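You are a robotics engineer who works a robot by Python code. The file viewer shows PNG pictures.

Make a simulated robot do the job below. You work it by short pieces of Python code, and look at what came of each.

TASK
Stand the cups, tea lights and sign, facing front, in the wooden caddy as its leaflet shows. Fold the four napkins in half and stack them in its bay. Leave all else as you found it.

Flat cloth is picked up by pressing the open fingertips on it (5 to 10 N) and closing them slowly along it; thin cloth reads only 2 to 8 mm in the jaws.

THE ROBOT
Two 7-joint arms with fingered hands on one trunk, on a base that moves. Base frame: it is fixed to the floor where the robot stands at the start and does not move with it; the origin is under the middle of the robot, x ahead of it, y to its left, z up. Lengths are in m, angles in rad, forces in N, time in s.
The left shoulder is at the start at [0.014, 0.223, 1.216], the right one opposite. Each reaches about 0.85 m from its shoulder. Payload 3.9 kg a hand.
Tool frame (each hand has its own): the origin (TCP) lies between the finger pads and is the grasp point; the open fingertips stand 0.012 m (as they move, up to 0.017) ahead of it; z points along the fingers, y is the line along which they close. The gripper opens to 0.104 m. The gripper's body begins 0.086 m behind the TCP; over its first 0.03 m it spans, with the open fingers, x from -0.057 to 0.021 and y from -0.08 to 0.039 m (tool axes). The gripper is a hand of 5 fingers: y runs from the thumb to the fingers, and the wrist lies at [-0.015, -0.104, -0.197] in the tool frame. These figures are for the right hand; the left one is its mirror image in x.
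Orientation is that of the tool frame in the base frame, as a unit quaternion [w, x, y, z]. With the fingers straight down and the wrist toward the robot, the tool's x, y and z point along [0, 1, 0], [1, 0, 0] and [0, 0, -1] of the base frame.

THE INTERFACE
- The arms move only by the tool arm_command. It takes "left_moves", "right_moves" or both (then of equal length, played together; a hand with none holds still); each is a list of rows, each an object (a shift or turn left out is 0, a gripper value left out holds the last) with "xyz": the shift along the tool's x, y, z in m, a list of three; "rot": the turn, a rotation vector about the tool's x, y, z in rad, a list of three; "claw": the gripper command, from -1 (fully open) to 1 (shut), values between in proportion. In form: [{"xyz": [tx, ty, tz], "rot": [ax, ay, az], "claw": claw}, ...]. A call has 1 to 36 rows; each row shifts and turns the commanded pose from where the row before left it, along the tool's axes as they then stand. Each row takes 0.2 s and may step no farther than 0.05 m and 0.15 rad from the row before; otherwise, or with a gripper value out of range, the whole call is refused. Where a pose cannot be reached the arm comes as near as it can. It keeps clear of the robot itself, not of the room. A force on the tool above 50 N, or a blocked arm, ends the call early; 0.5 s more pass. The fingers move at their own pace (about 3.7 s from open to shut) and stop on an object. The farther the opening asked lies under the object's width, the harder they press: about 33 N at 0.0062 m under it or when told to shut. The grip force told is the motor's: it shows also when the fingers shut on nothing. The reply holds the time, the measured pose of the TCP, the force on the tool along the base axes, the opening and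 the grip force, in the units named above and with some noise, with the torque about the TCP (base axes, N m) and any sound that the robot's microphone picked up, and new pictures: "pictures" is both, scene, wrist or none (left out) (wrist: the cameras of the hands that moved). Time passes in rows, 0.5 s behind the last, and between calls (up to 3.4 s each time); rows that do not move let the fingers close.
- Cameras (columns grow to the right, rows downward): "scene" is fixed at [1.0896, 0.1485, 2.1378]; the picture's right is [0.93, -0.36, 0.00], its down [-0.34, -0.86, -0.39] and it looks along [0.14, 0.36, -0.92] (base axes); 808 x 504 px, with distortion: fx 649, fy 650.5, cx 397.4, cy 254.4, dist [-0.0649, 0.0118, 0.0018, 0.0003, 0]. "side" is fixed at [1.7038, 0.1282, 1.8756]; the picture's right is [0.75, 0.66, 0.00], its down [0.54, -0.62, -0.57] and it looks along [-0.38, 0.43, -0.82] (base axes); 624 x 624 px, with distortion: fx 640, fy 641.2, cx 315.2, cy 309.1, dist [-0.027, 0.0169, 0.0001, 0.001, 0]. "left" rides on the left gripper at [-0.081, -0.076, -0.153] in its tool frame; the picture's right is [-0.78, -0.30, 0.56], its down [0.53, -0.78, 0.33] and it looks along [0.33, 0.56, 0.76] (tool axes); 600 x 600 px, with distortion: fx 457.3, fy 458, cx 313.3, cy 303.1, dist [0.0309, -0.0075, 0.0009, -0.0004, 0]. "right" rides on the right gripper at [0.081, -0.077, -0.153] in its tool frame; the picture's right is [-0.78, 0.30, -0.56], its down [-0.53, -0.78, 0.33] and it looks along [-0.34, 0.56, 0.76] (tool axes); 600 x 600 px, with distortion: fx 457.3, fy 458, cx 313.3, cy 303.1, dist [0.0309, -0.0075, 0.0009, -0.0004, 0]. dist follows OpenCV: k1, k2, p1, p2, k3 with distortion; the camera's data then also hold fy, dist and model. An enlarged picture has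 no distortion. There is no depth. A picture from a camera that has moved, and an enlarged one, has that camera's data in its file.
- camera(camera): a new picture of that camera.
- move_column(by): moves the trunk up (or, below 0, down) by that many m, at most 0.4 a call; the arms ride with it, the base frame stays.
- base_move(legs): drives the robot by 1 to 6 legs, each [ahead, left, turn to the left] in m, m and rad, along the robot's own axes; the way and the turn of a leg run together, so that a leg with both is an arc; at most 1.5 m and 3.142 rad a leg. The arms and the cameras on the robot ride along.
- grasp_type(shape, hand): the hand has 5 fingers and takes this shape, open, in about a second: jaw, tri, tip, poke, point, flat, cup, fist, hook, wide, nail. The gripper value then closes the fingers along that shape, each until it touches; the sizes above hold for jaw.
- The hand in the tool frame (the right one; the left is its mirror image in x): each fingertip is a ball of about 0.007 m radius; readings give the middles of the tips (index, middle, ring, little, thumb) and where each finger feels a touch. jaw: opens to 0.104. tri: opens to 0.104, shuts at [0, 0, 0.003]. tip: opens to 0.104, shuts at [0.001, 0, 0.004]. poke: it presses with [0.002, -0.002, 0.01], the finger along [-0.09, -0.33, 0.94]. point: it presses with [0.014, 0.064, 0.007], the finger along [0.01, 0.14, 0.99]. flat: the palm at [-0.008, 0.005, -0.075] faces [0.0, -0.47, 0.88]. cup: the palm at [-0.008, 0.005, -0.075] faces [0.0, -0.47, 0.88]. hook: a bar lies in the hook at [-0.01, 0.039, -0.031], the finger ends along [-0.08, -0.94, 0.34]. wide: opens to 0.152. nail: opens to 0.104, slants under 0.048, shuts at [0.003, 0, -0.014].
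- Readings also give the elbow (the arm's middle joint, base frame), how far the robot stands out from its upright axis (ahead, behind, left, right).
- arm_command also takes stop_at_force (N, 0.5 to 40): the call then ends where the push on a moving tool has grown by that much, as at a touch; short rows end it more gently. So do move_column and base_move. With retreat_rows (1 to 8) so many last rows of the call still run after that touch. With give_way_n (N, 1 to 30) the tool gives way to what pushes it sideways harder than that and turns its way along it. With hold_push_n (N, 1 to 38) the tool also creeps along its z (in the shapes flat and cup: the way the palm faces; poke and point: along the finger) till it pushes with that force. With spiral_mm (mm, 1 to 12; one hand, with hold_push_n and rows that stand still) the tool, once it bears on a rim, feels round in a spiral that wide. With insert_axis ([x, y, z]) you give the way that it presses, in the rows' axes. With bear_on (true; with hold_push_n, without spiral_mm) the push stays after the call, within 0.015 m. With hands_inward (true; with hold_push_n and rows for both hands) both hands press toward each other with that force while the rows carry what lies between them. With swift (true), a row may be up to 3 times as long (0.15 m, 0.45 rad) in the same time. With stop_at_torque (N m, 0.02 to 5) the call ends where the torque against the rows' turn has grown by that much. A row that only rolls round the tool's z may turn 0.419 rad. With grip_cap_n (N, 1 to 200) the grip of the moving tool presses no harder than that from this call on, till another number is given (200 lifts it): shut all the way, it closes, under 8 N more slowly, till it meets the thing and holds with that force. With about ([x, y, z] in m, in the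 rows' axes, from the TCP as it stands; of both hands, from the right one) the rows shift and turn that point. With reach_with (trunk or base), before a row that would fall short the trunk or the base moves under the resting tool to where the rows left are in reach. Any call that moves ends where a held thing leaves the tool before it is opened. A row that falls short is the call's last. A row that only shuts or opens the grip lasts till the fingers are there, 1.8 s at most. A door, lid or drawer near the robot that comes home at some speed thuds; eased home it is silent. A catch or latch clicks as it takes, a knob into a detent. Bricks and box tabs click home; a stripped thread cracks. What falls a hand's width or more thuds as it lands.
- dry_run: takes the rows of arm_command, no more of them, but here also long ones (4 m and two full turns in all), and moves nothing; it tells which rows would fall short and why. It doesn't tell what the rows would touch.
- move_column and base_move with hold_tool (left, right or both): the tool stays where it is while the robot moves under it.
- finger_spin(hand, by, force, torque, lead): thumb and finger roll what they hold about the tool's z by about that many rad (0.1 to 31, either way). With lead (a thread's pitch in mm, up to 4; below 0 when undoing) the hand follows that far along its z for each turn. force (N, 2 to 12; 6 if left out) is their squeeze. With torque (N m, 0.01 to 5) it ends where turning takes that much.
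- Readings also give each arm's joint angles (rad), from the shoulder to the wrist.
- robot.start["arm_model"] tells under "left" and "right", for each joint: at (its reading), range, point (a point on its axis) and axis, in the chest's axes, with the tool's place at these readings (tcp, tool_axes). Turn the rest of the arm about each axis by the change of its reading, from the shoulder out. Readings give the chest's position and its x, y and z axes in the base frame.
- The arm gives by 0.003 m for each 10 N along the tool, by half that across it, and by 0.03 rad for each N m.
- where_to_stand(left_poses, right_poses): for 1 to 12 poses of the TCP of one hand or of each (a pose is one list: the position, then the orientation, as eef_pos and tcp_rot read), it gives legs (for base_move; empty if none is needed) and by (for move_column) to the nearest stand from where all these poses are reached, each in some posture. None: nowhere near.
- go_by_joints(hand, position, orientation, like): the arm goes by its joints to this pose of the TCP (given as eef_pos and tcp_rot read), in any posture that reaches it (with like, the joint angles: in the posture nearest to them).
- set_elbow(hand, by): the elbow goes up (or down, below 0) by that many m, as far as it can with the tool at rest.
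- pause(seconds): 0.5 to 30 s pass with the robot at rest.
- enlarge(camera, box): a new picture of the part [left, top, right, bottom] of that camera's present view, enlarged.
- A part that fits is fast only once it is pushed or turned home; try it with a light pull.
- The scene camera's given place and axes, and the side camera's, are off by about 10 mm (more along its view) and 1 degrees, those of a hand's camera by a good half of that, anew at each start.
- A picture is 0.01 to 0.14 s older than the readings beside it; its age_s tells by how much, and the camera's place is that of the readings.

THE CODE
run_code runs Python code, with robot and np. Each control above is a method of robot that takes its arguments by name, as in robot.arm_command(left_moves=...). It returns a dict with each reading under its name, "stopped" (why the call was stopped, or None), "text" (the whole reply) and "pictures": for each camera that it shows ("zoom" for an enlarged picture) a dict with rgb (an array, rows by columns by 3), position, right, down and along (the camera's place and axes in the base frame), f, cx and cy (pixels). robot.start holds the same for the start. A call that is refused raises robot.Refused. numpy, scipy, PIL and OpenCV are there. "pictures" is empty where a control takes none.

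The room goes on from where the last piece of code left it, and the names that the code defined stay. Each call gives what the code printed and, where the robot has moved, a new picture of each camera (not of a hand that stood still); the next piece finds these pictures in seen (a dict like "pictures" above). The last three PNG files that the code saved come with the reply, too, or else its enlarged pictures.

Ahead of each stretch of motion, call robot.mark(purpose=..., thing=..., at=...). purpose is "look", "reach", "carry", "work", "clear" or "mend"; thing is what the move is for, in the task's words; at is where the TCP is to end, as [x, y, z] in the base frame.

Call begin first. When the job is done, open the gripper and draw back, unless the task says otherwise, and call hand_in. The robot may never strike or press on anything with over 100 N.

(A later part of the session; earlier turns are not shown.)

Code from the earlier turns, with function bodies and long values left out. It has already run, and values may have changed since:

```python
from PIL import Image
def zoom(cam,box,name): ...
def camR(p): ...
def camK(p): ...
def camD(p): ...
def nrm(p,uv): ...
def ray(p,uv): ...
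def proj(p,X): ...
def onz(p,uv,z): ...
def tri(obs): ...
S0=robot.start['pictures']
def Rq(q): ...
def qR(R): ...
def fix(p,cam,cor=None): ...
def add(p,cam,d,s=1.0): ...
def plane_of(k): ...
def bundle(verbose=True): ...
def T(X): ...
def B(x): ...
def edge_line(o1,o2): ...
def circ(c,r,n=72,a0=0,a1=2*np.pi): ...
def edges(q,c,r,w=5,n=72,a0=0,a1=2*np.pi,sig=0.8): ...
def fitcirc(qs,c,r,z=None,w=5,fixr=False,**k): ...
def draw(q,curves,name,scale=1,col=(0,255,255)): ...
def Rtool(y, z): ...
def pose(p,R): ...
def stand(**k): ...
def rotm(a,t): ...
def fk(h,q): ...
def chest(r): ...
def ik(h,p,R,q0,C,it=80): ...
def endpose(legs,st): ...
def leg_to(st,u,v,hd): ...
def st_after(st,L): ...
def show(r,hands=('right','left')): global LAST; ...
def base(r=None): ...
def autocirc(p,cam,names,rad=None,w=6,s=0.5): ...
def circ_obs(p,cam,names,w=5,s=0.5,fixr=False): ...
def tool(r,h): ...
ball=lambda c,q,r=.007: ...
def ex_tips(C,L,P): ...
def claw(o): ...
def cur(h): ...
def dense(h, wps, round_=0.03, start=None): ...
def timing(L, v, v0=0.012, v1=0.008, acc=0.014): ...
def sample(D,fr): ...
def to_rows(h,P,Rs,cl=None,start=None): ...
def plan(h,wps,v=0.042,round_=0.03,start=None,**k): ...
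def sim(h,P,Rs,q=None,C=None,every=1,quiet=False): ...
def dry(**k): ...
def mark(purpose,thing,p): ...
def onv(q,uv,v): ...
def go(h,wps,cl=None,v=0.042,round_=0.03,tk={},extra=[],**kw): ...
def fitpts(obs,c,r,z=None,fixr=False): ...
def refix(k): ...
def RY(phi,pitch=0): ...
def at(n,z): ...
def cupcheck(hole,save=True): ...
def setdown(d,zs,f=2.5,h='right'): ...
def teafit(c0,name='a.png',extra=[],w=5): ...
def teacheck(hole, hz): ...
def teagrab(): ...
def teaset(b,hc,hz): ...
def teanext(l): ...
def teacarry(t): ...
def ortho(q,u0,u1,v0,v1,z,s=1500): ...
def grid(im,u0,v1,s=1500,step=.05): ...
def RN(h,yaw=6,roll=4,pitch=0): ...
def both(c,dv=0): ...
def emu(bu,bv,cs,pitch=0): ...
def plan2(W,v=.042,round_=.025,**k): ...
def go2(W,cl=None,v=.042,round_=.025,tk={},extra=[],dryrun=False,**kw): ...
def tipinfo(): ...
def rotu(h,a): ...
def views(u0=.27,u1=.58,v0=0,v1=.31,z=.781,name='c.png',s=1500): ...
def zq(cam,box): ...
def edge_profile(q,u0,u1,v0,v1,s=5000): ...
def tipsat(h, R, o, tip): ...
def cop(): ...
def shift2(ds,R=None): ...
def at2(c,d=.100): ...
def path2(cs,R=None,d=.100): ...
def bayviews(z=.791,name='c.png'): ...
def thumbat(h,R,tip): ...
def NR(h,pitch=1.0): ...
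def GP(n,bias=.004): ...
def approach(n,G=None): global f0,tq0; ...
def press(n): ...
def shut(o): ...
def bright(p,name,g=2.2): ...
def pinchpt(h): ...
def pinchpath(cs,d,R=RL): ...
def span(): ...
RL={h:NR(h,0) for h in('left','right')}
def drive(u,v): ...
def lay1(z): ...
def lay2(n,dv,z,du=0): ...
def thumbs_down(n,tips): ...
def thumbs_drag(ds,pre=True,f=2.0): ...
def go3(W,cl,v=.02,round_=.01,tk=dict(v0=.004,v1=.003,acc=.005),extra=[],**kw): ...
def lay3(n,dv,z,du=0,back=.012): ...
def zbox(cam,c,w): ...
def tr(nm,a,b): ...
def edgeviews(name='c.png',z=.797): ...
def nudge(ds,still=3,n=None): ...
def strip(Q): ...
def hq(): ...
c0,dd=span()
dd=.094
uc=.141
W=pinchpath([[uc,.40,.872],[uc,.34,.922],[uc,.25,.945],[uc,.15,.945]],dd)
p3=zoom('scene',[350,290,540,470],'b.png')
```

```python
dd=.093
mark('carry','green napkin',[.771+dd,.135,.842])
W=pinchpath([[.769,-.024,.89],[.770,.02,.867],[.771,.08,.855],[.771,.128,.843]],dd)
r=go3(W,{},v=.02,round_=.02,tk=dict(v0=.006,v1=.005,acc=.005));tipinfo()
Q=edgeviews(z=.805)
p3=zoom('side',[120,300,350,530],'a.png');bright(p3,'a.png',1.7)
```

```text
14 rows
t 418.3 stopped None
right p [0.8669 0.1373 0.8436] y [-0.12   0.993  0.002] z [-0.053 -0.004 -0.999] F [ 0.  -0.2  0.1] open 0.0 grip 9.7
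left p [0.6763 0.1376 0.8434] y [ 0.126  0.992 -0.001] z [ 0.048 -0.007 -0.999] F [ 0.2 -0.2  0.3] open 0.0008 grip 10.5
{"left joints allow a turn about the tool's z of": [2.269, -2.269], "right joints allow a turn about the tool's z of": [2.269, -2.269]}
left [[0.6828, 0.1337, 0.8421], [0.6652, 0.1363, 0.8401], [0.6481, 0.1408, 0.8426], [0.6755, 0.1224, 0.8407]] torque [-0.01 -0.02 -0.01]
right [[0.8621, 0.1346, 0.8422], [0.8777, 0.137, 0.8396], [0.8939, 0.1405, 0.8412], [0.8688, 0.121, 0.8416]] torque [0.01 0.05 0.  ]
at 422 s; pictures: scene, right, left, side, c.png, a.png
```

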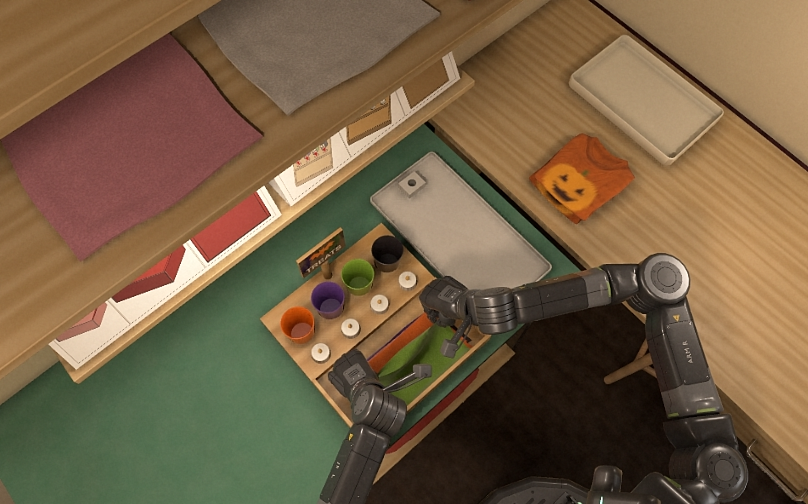

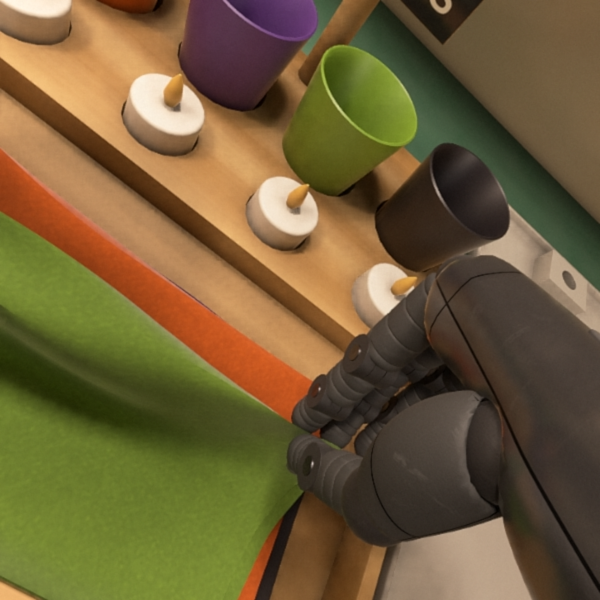

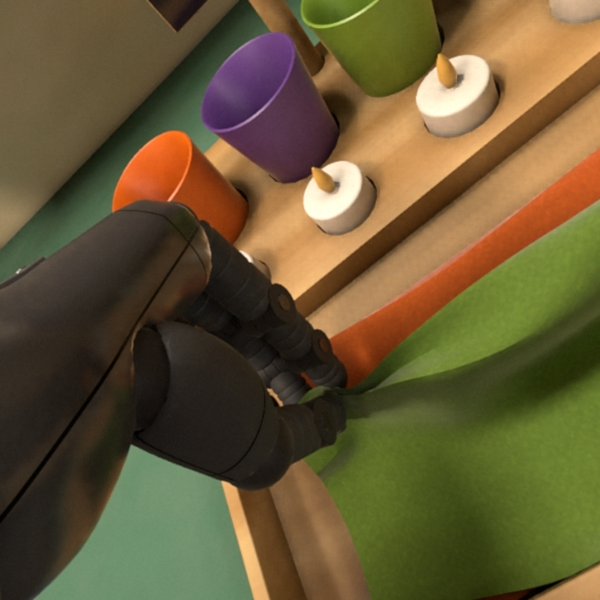

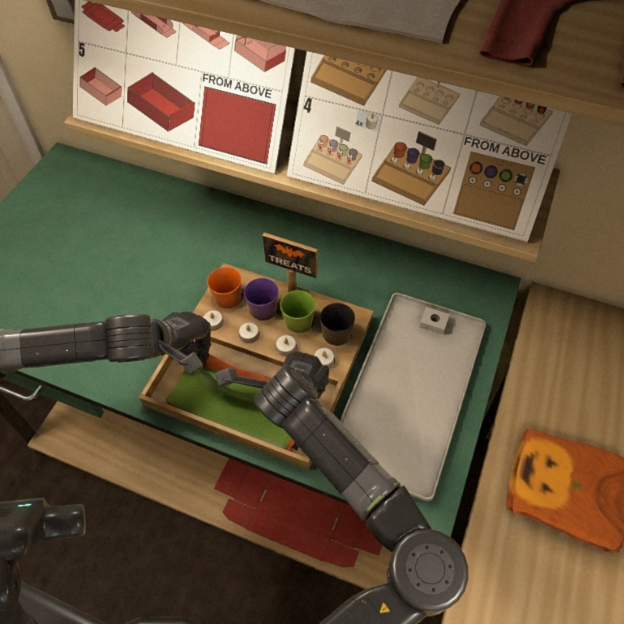

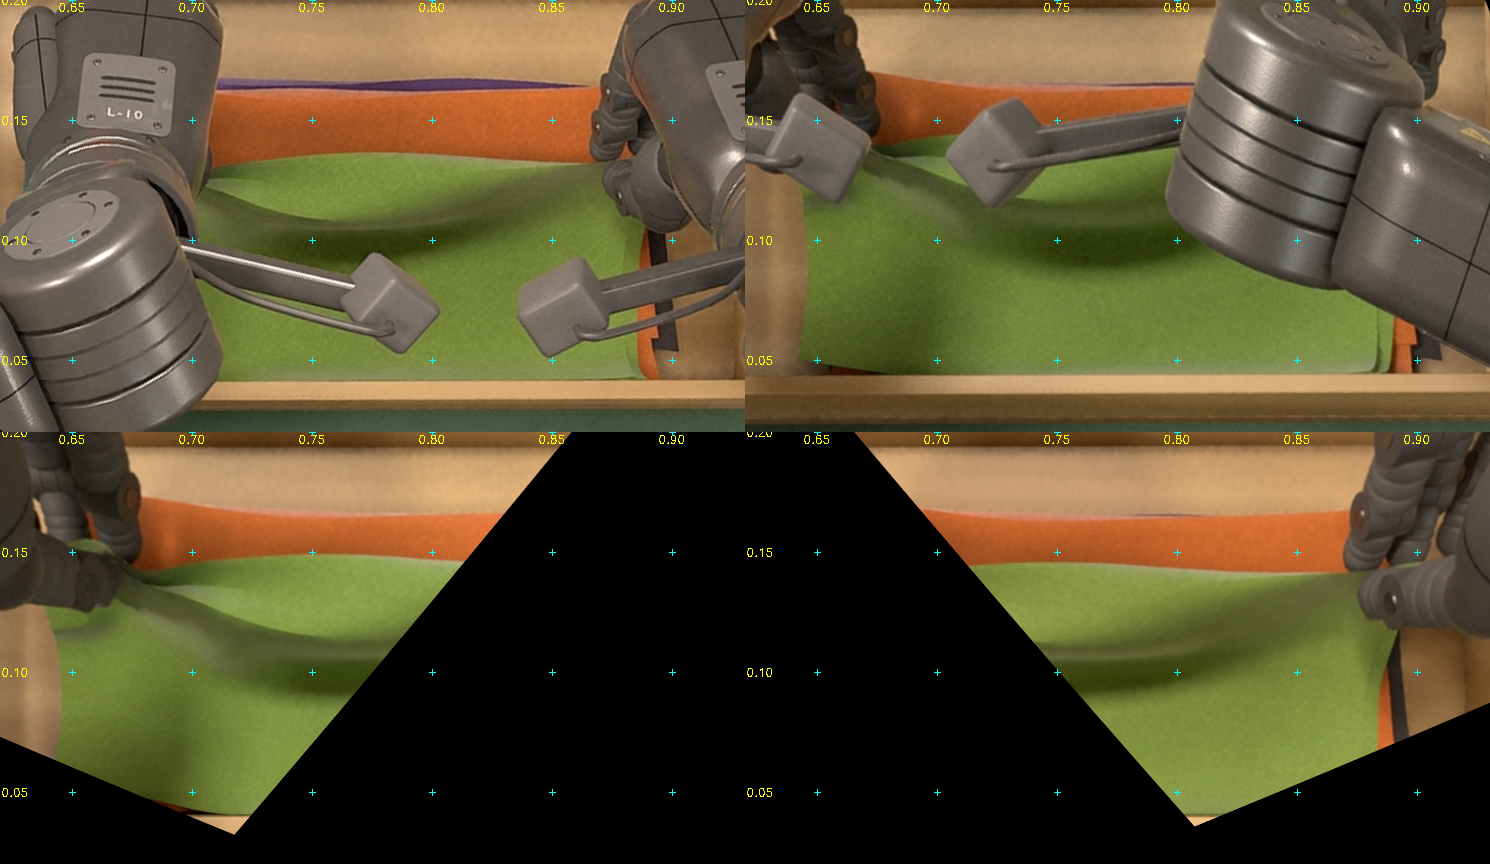

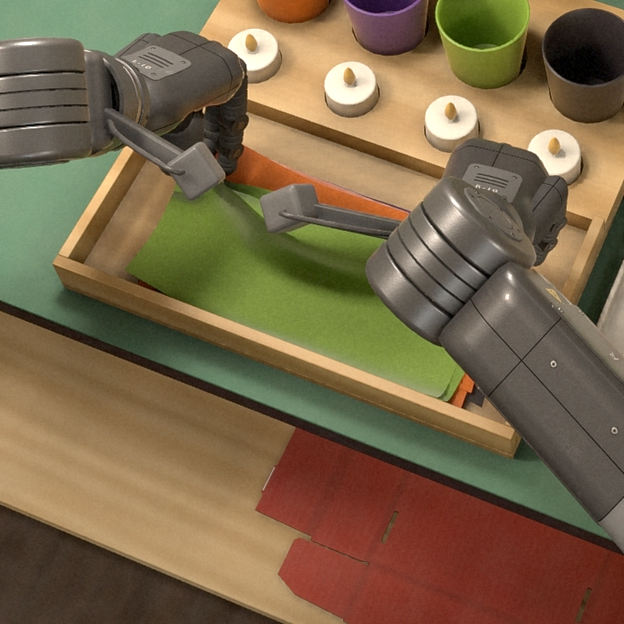

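```python
lay3('green',(.024,.025),.829,du=.004,back=.011)
Q=edgeviews(z=.805)
p3=zoom('side',[120,300,350,530],'a.png');bright(p3,'a.png',1.7)
```

```text
5 rows
t 422.8 stopped None
right p [0.871  0.1617 0.8283] y [-0.121  0.993 -0.004] z [-0.035 -0.008 -0.999] F [ 0.3 -0.4  0.1] open 0.0 grip 10.0
left p [0.6805 0.1616 0.8285] y [ 0.116  0.993 -0.001] z [ 0.042 -0.006 -0.999] F [0.1 0.1 0.5] open 0.0008 grip 9.9
{"left joints allow a turn about the tool's z of": [1.92, -2.094], "right joints allow a turn about the tool's z of": [2.094, -1.92]}
t 425.3 stopped None
right p [0.8715 0.1652 0.8863] y [-0.121  0.993 -0.002] z [-0.037 -0.006 -0.999] F [ 0.3 -0.2  0. ] open 0.0213 grip 0.1
left p [0.6807 0.1655 0.8868] y [ 0.126  0.992 -0.   ] z [ 0.042 -0.006 -0.999] F [-0.4  0.1  0.4] open 0.022 grip 0.1
{"left joints allow a turn about the tool's z of": [1.92, -1.92], "right joints allow a turn about the tool's z of": [1.92, -1.92]}
left [[0.6884, 0.1828, 0.8838], [0.6716, 0.1847, 0.8823], [0.6552, 0.1875, 0.885], [0.6781, 0.1455, 0.8842]] torque [-0.04 -0.03 -0.04]
right [[0.8636, 0.1834, 0.8827], [0.8793, 0.1842, 0.8816], [0.8973, 0.1879, 0.8854], [0.8737, 0.1463, 0.8833]] torque [ 0.01  0.01 -0.02]
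at 425 s; pictures: scene, right, left, side, c.png, a.png
```

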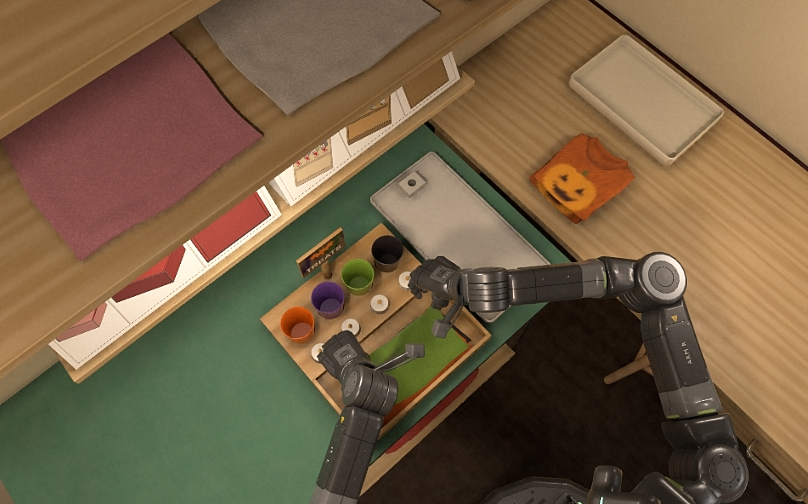

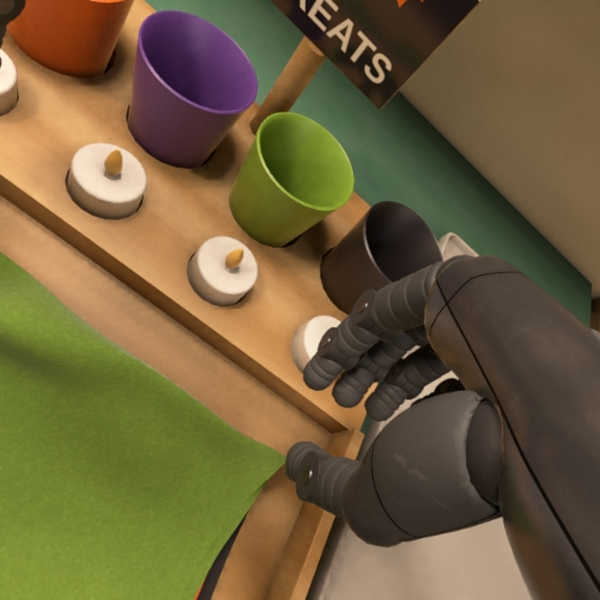

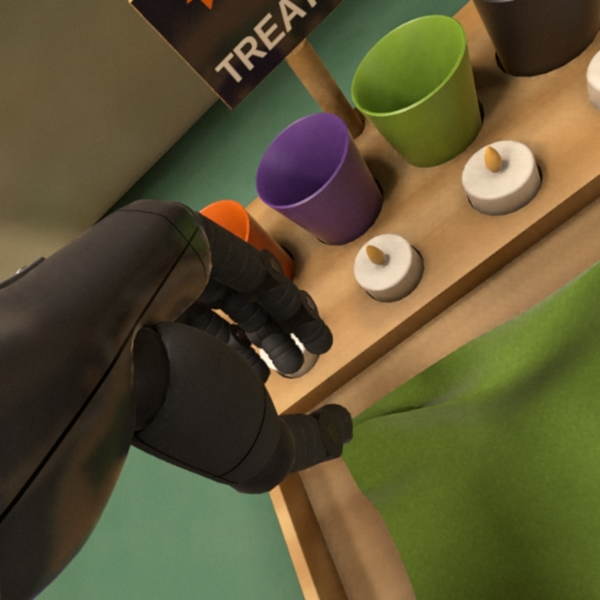

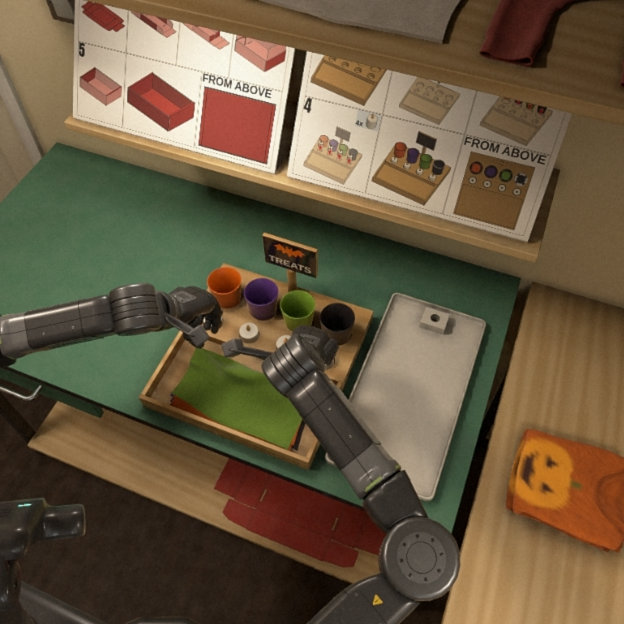

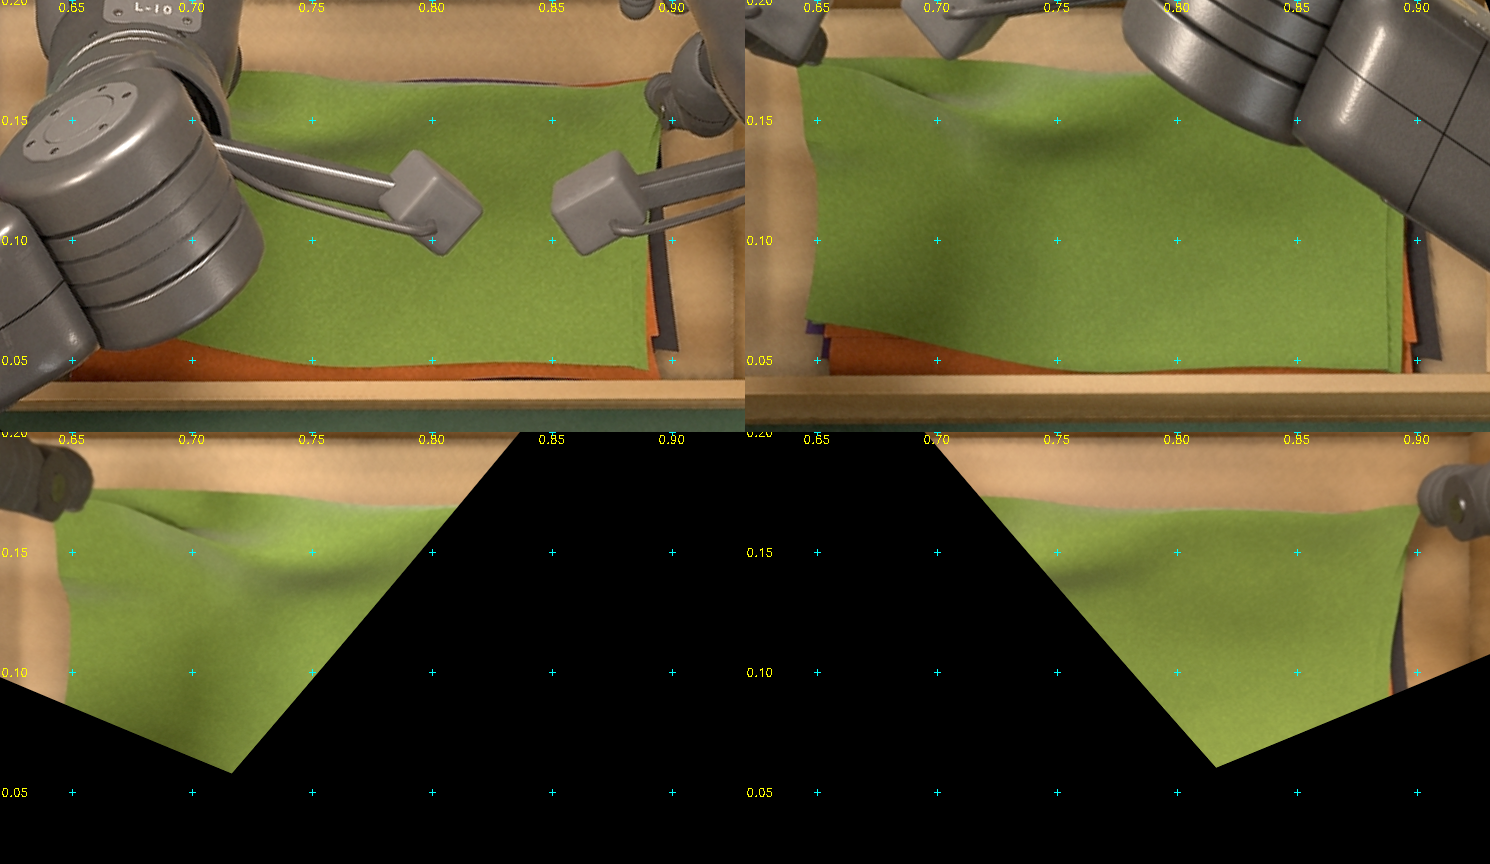

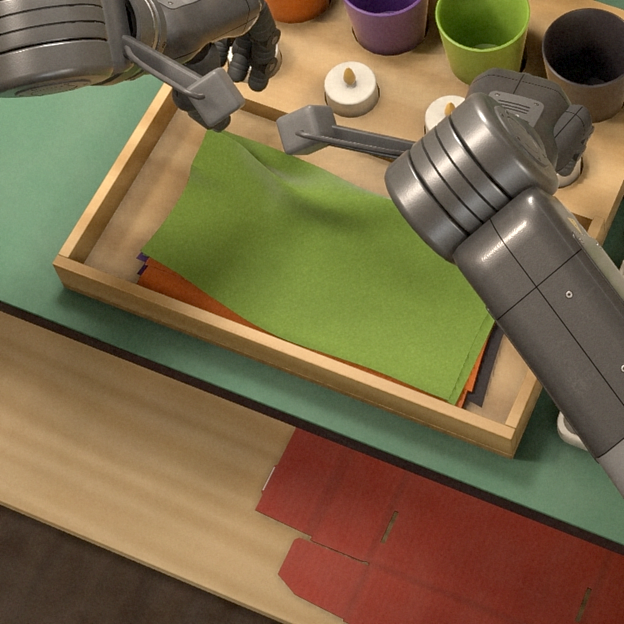

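```python
mark('clear','green napkin',[.90,-.05,.95])
W={'left':[(np.array([.67,.11,.925]),RL['left']),(np.array([.625,-.05,.95]),RL['left'])],'right':[(np.array([.877,.11,.925]),RL['right']),(np.array([.90,-.05,.95]),RL['right'])]}
r=go3(W,{'left':-1,'right':-1},v=.025,round_=.03,tk=dict(v0=.008,v1=.005,acc=.006),grip_cap_n=200)
Q=edgeviews(z=.805)
pa=zbox('scene',[.66,.115,.805],42);bright(pa,'a.png',1.8)
pb=zbox('side',[.66,.115,.805],45);bright(pb,'b.png',1.9)
```

```text
13 rows
t 428.5 stopped None
right p [ 0.9006 -0.0495  0.9496] y [-0.12   0.993  0.004] z [-0.044 -0.001 -0.999] F [ 0.6 -0.2  0. ] open 0.0961 grip 0.0
left p [ 0.6252 -0.0508  0.9499] y [0.12  0.993 0.004] z [ 0.035  0.    -0.999] F [-0.  -0.1  0.3] open 0.1011 grip 0.0
{"left joints allow a turn about the tool's z of": [4.014, -2.443], "right joints allow a turn about the tool's z of": [2.443, -4.014]}
at 434 s; pictures: scene, right, left, side, c.png, a.png, b.png
```

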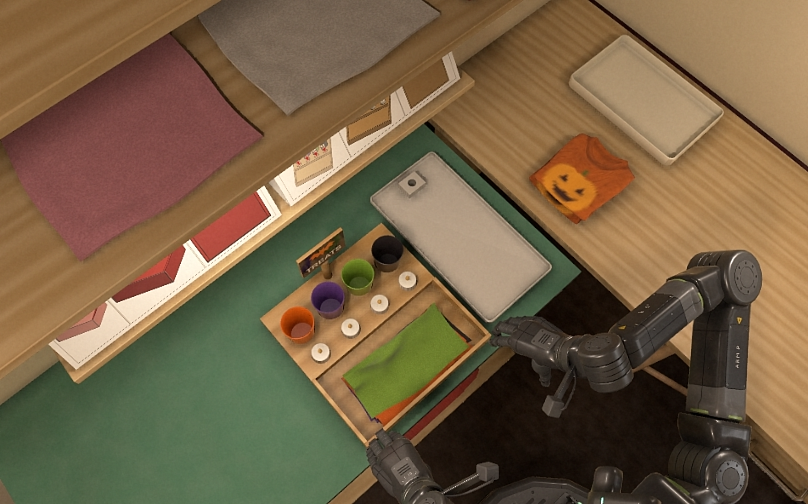

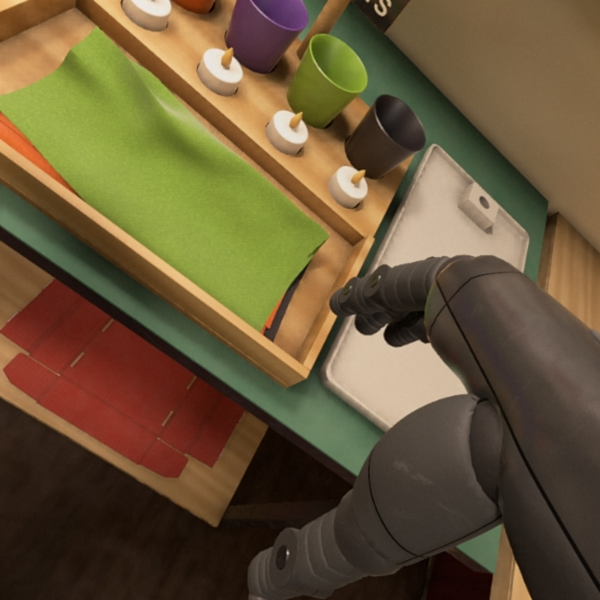

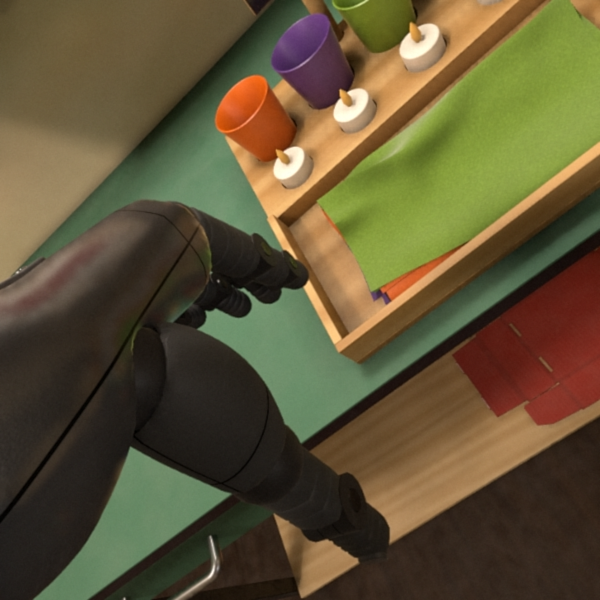

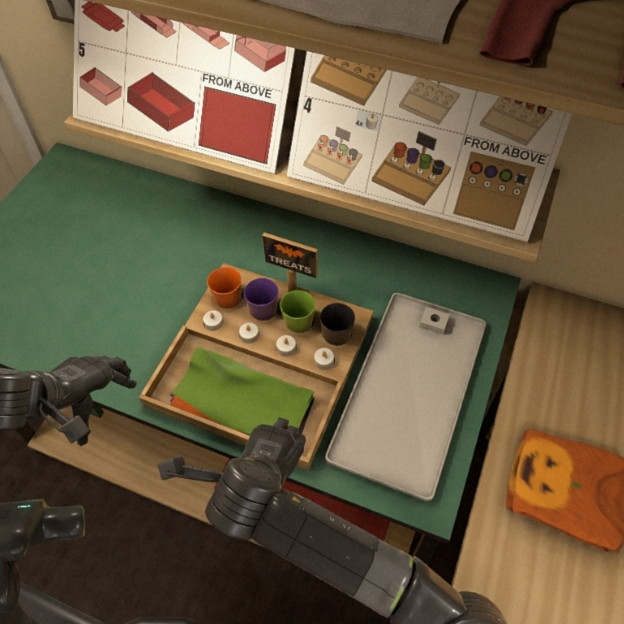

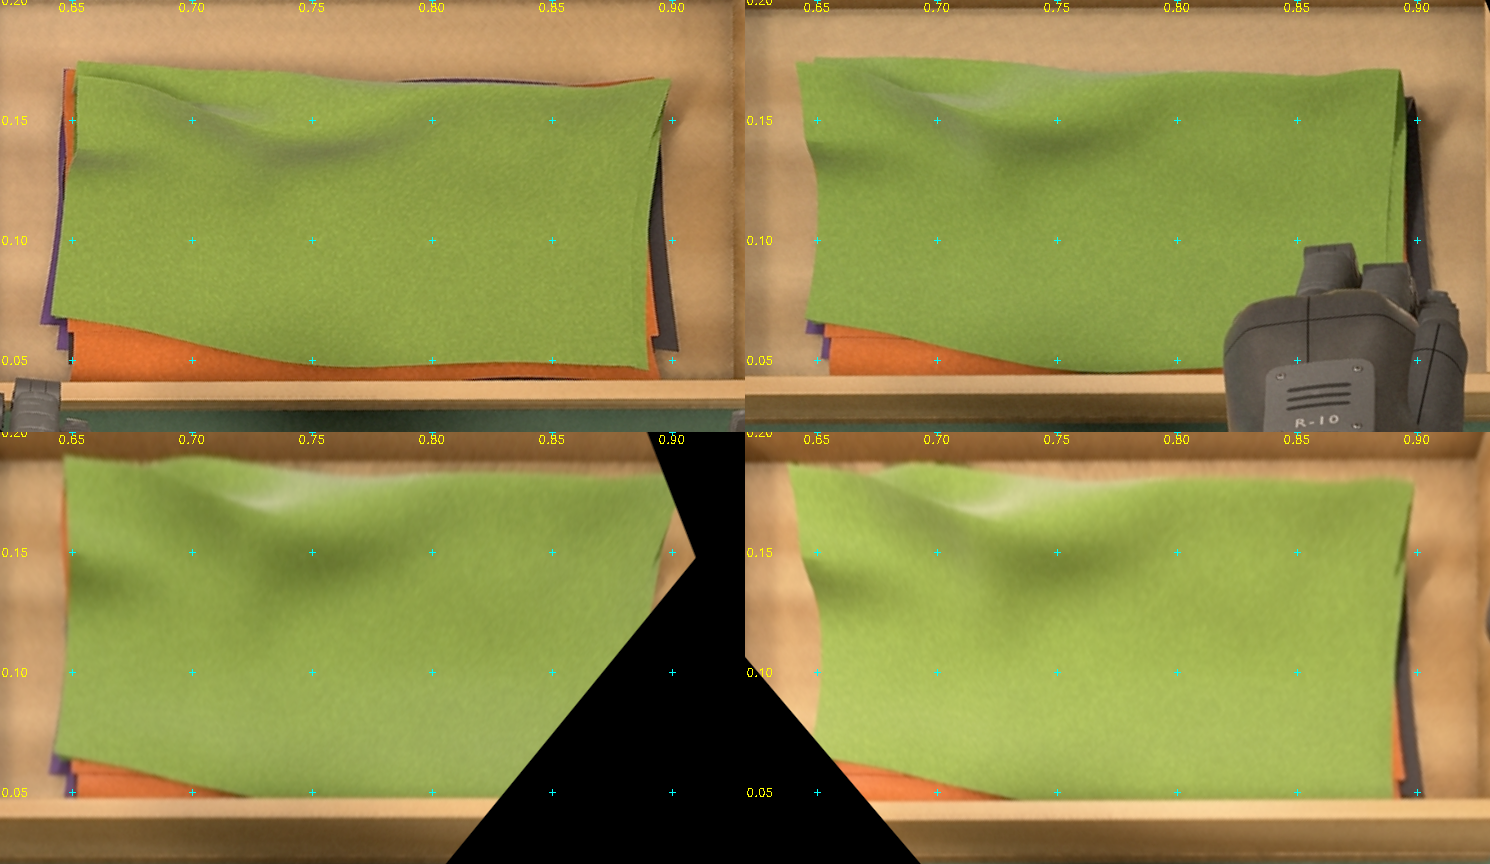

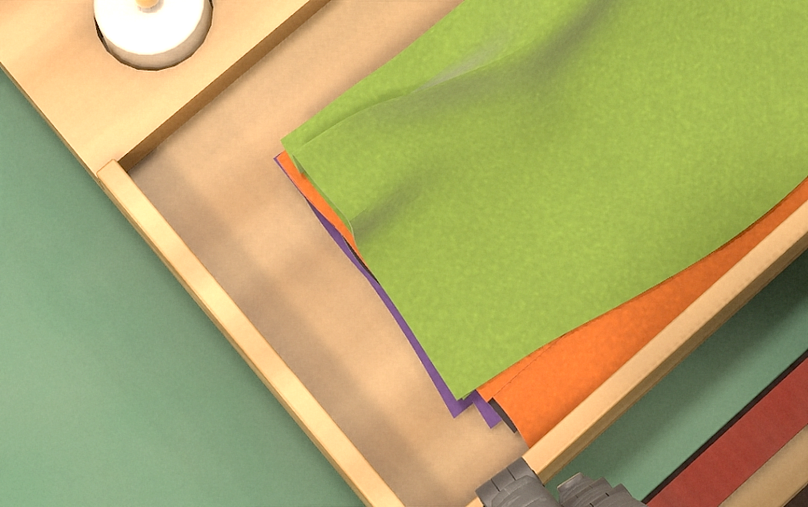

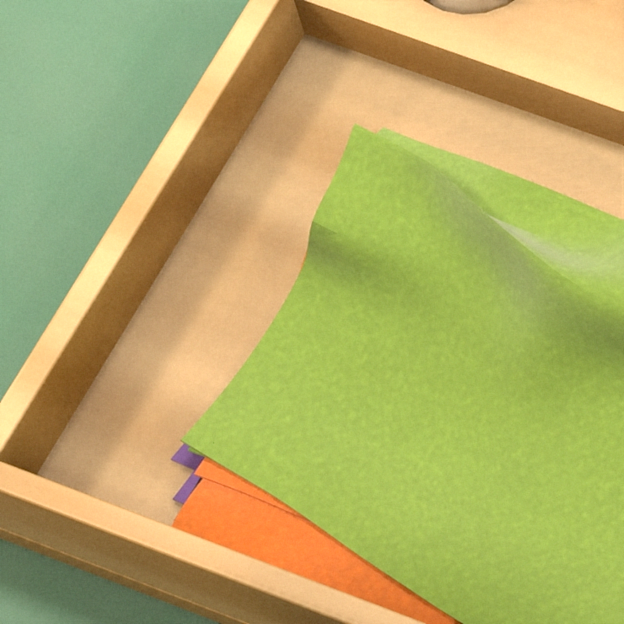

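```python
for nm,a,b in(('top crest',(298,150),(355,125)),('back crest',(283,139),(383,129)),('front corner',(457,399),(181,440)),('wall',(97,177),None)):
    if b: X,e=tri([(pa,a),(pb,b)]);print(nm,T(X).round(4),round(e,4))
p=zoom('side',[140,220,400,480],'a.png');bright(p,'a.png',1.7)
p=zoom('side',[285,80,560,245],'b.png');bright(p,'b.png',1.5)
p=zoom('scene',[240,210,520,450],'c.png');bright(p,'c.png',1.6)
```

```text
top crest [0.6524 0.1622 0.8298] 0.0002
back crest [0.6526 0.1725 0.8121] 0.0001
front corner [0.642  0.0699 0.7982] 0.0
at 439 s; pictures: a.png, b.png, c.png
```

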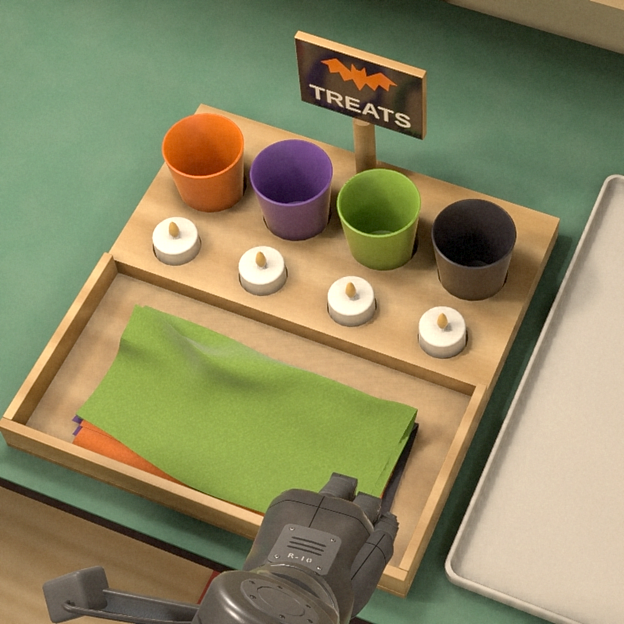

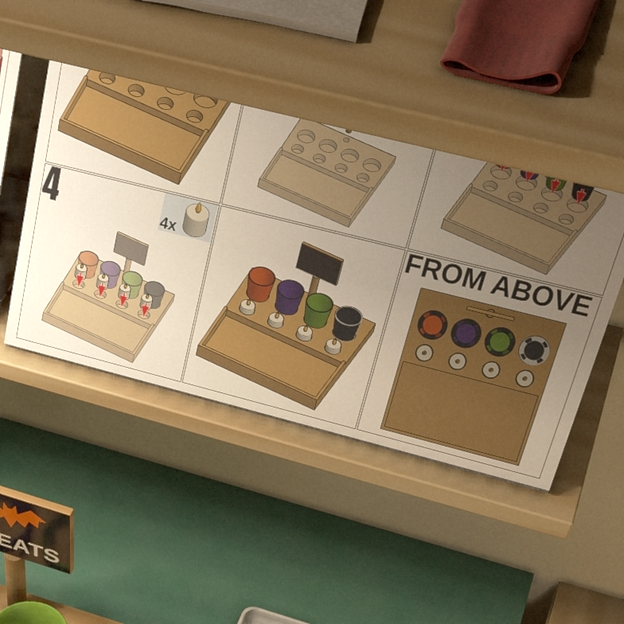

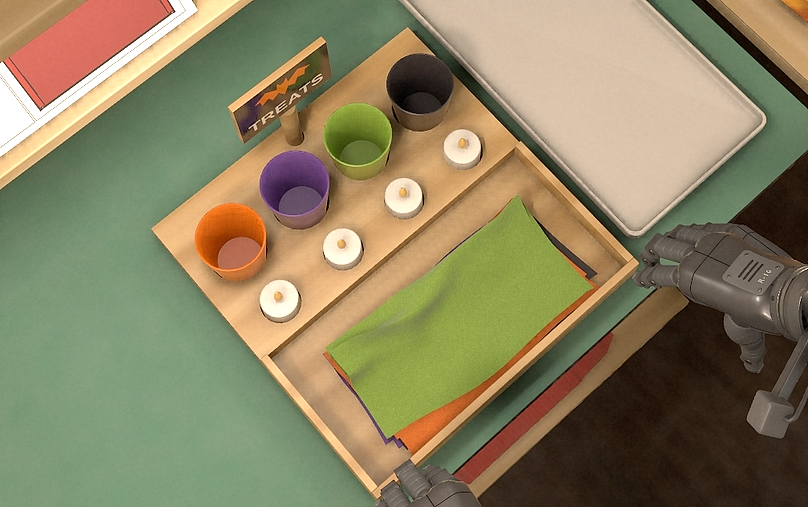

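```python
now={c:robot.camera(camera=c)['pictures'][c]['rgb'] for c in('scene','side')}
Image.fromarray(np.vstack([S0['scene']['rgb'],now['scene']])).save('a.png')
Image.fromarray(np.hstack([S0['side']['rgb'],now['side']])).save('b.png')
```

```text
at 441 s; pictures: a.png, b.png
```

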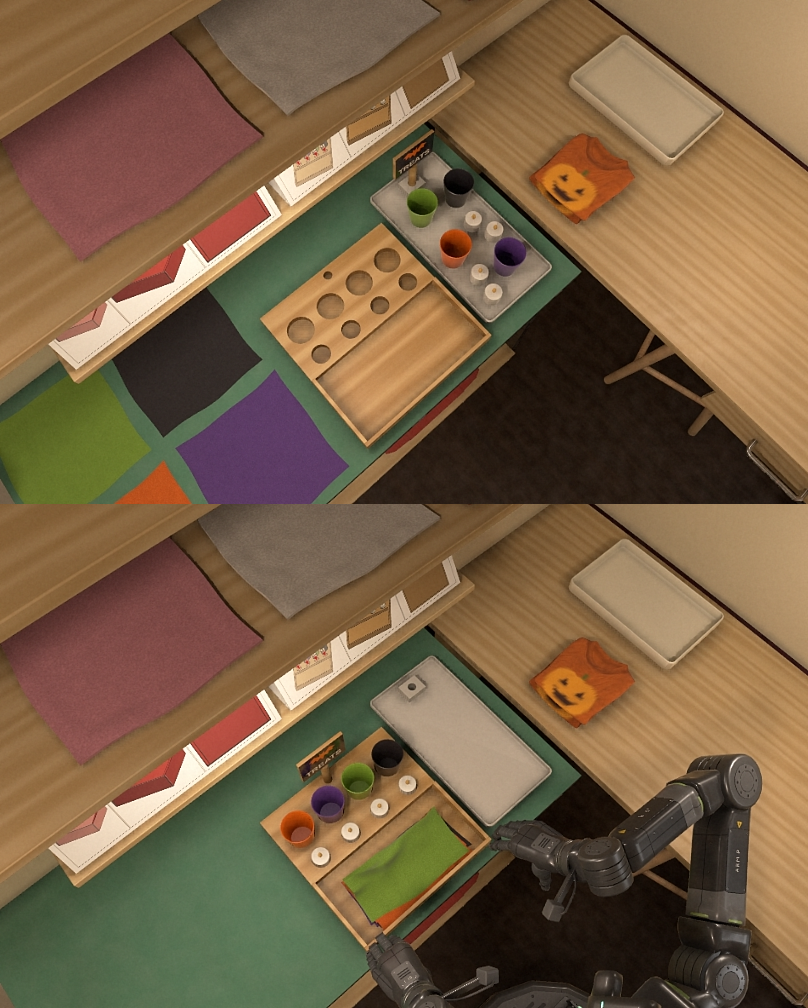

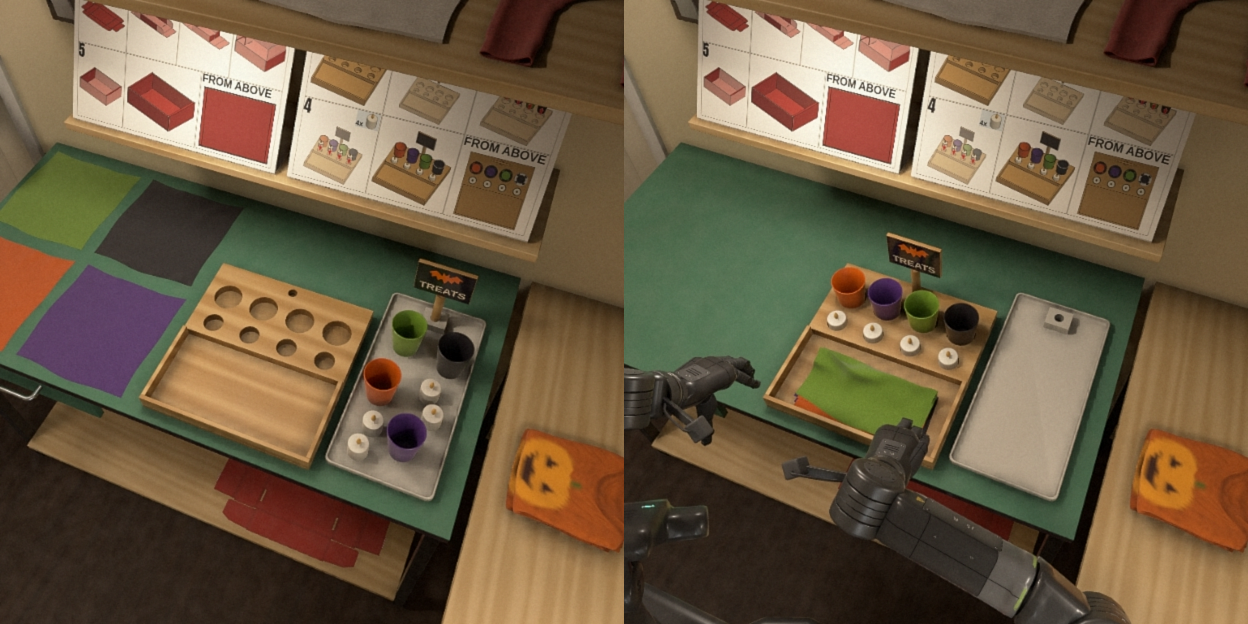

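Request:
hand_in()

```text
Handed in.
```

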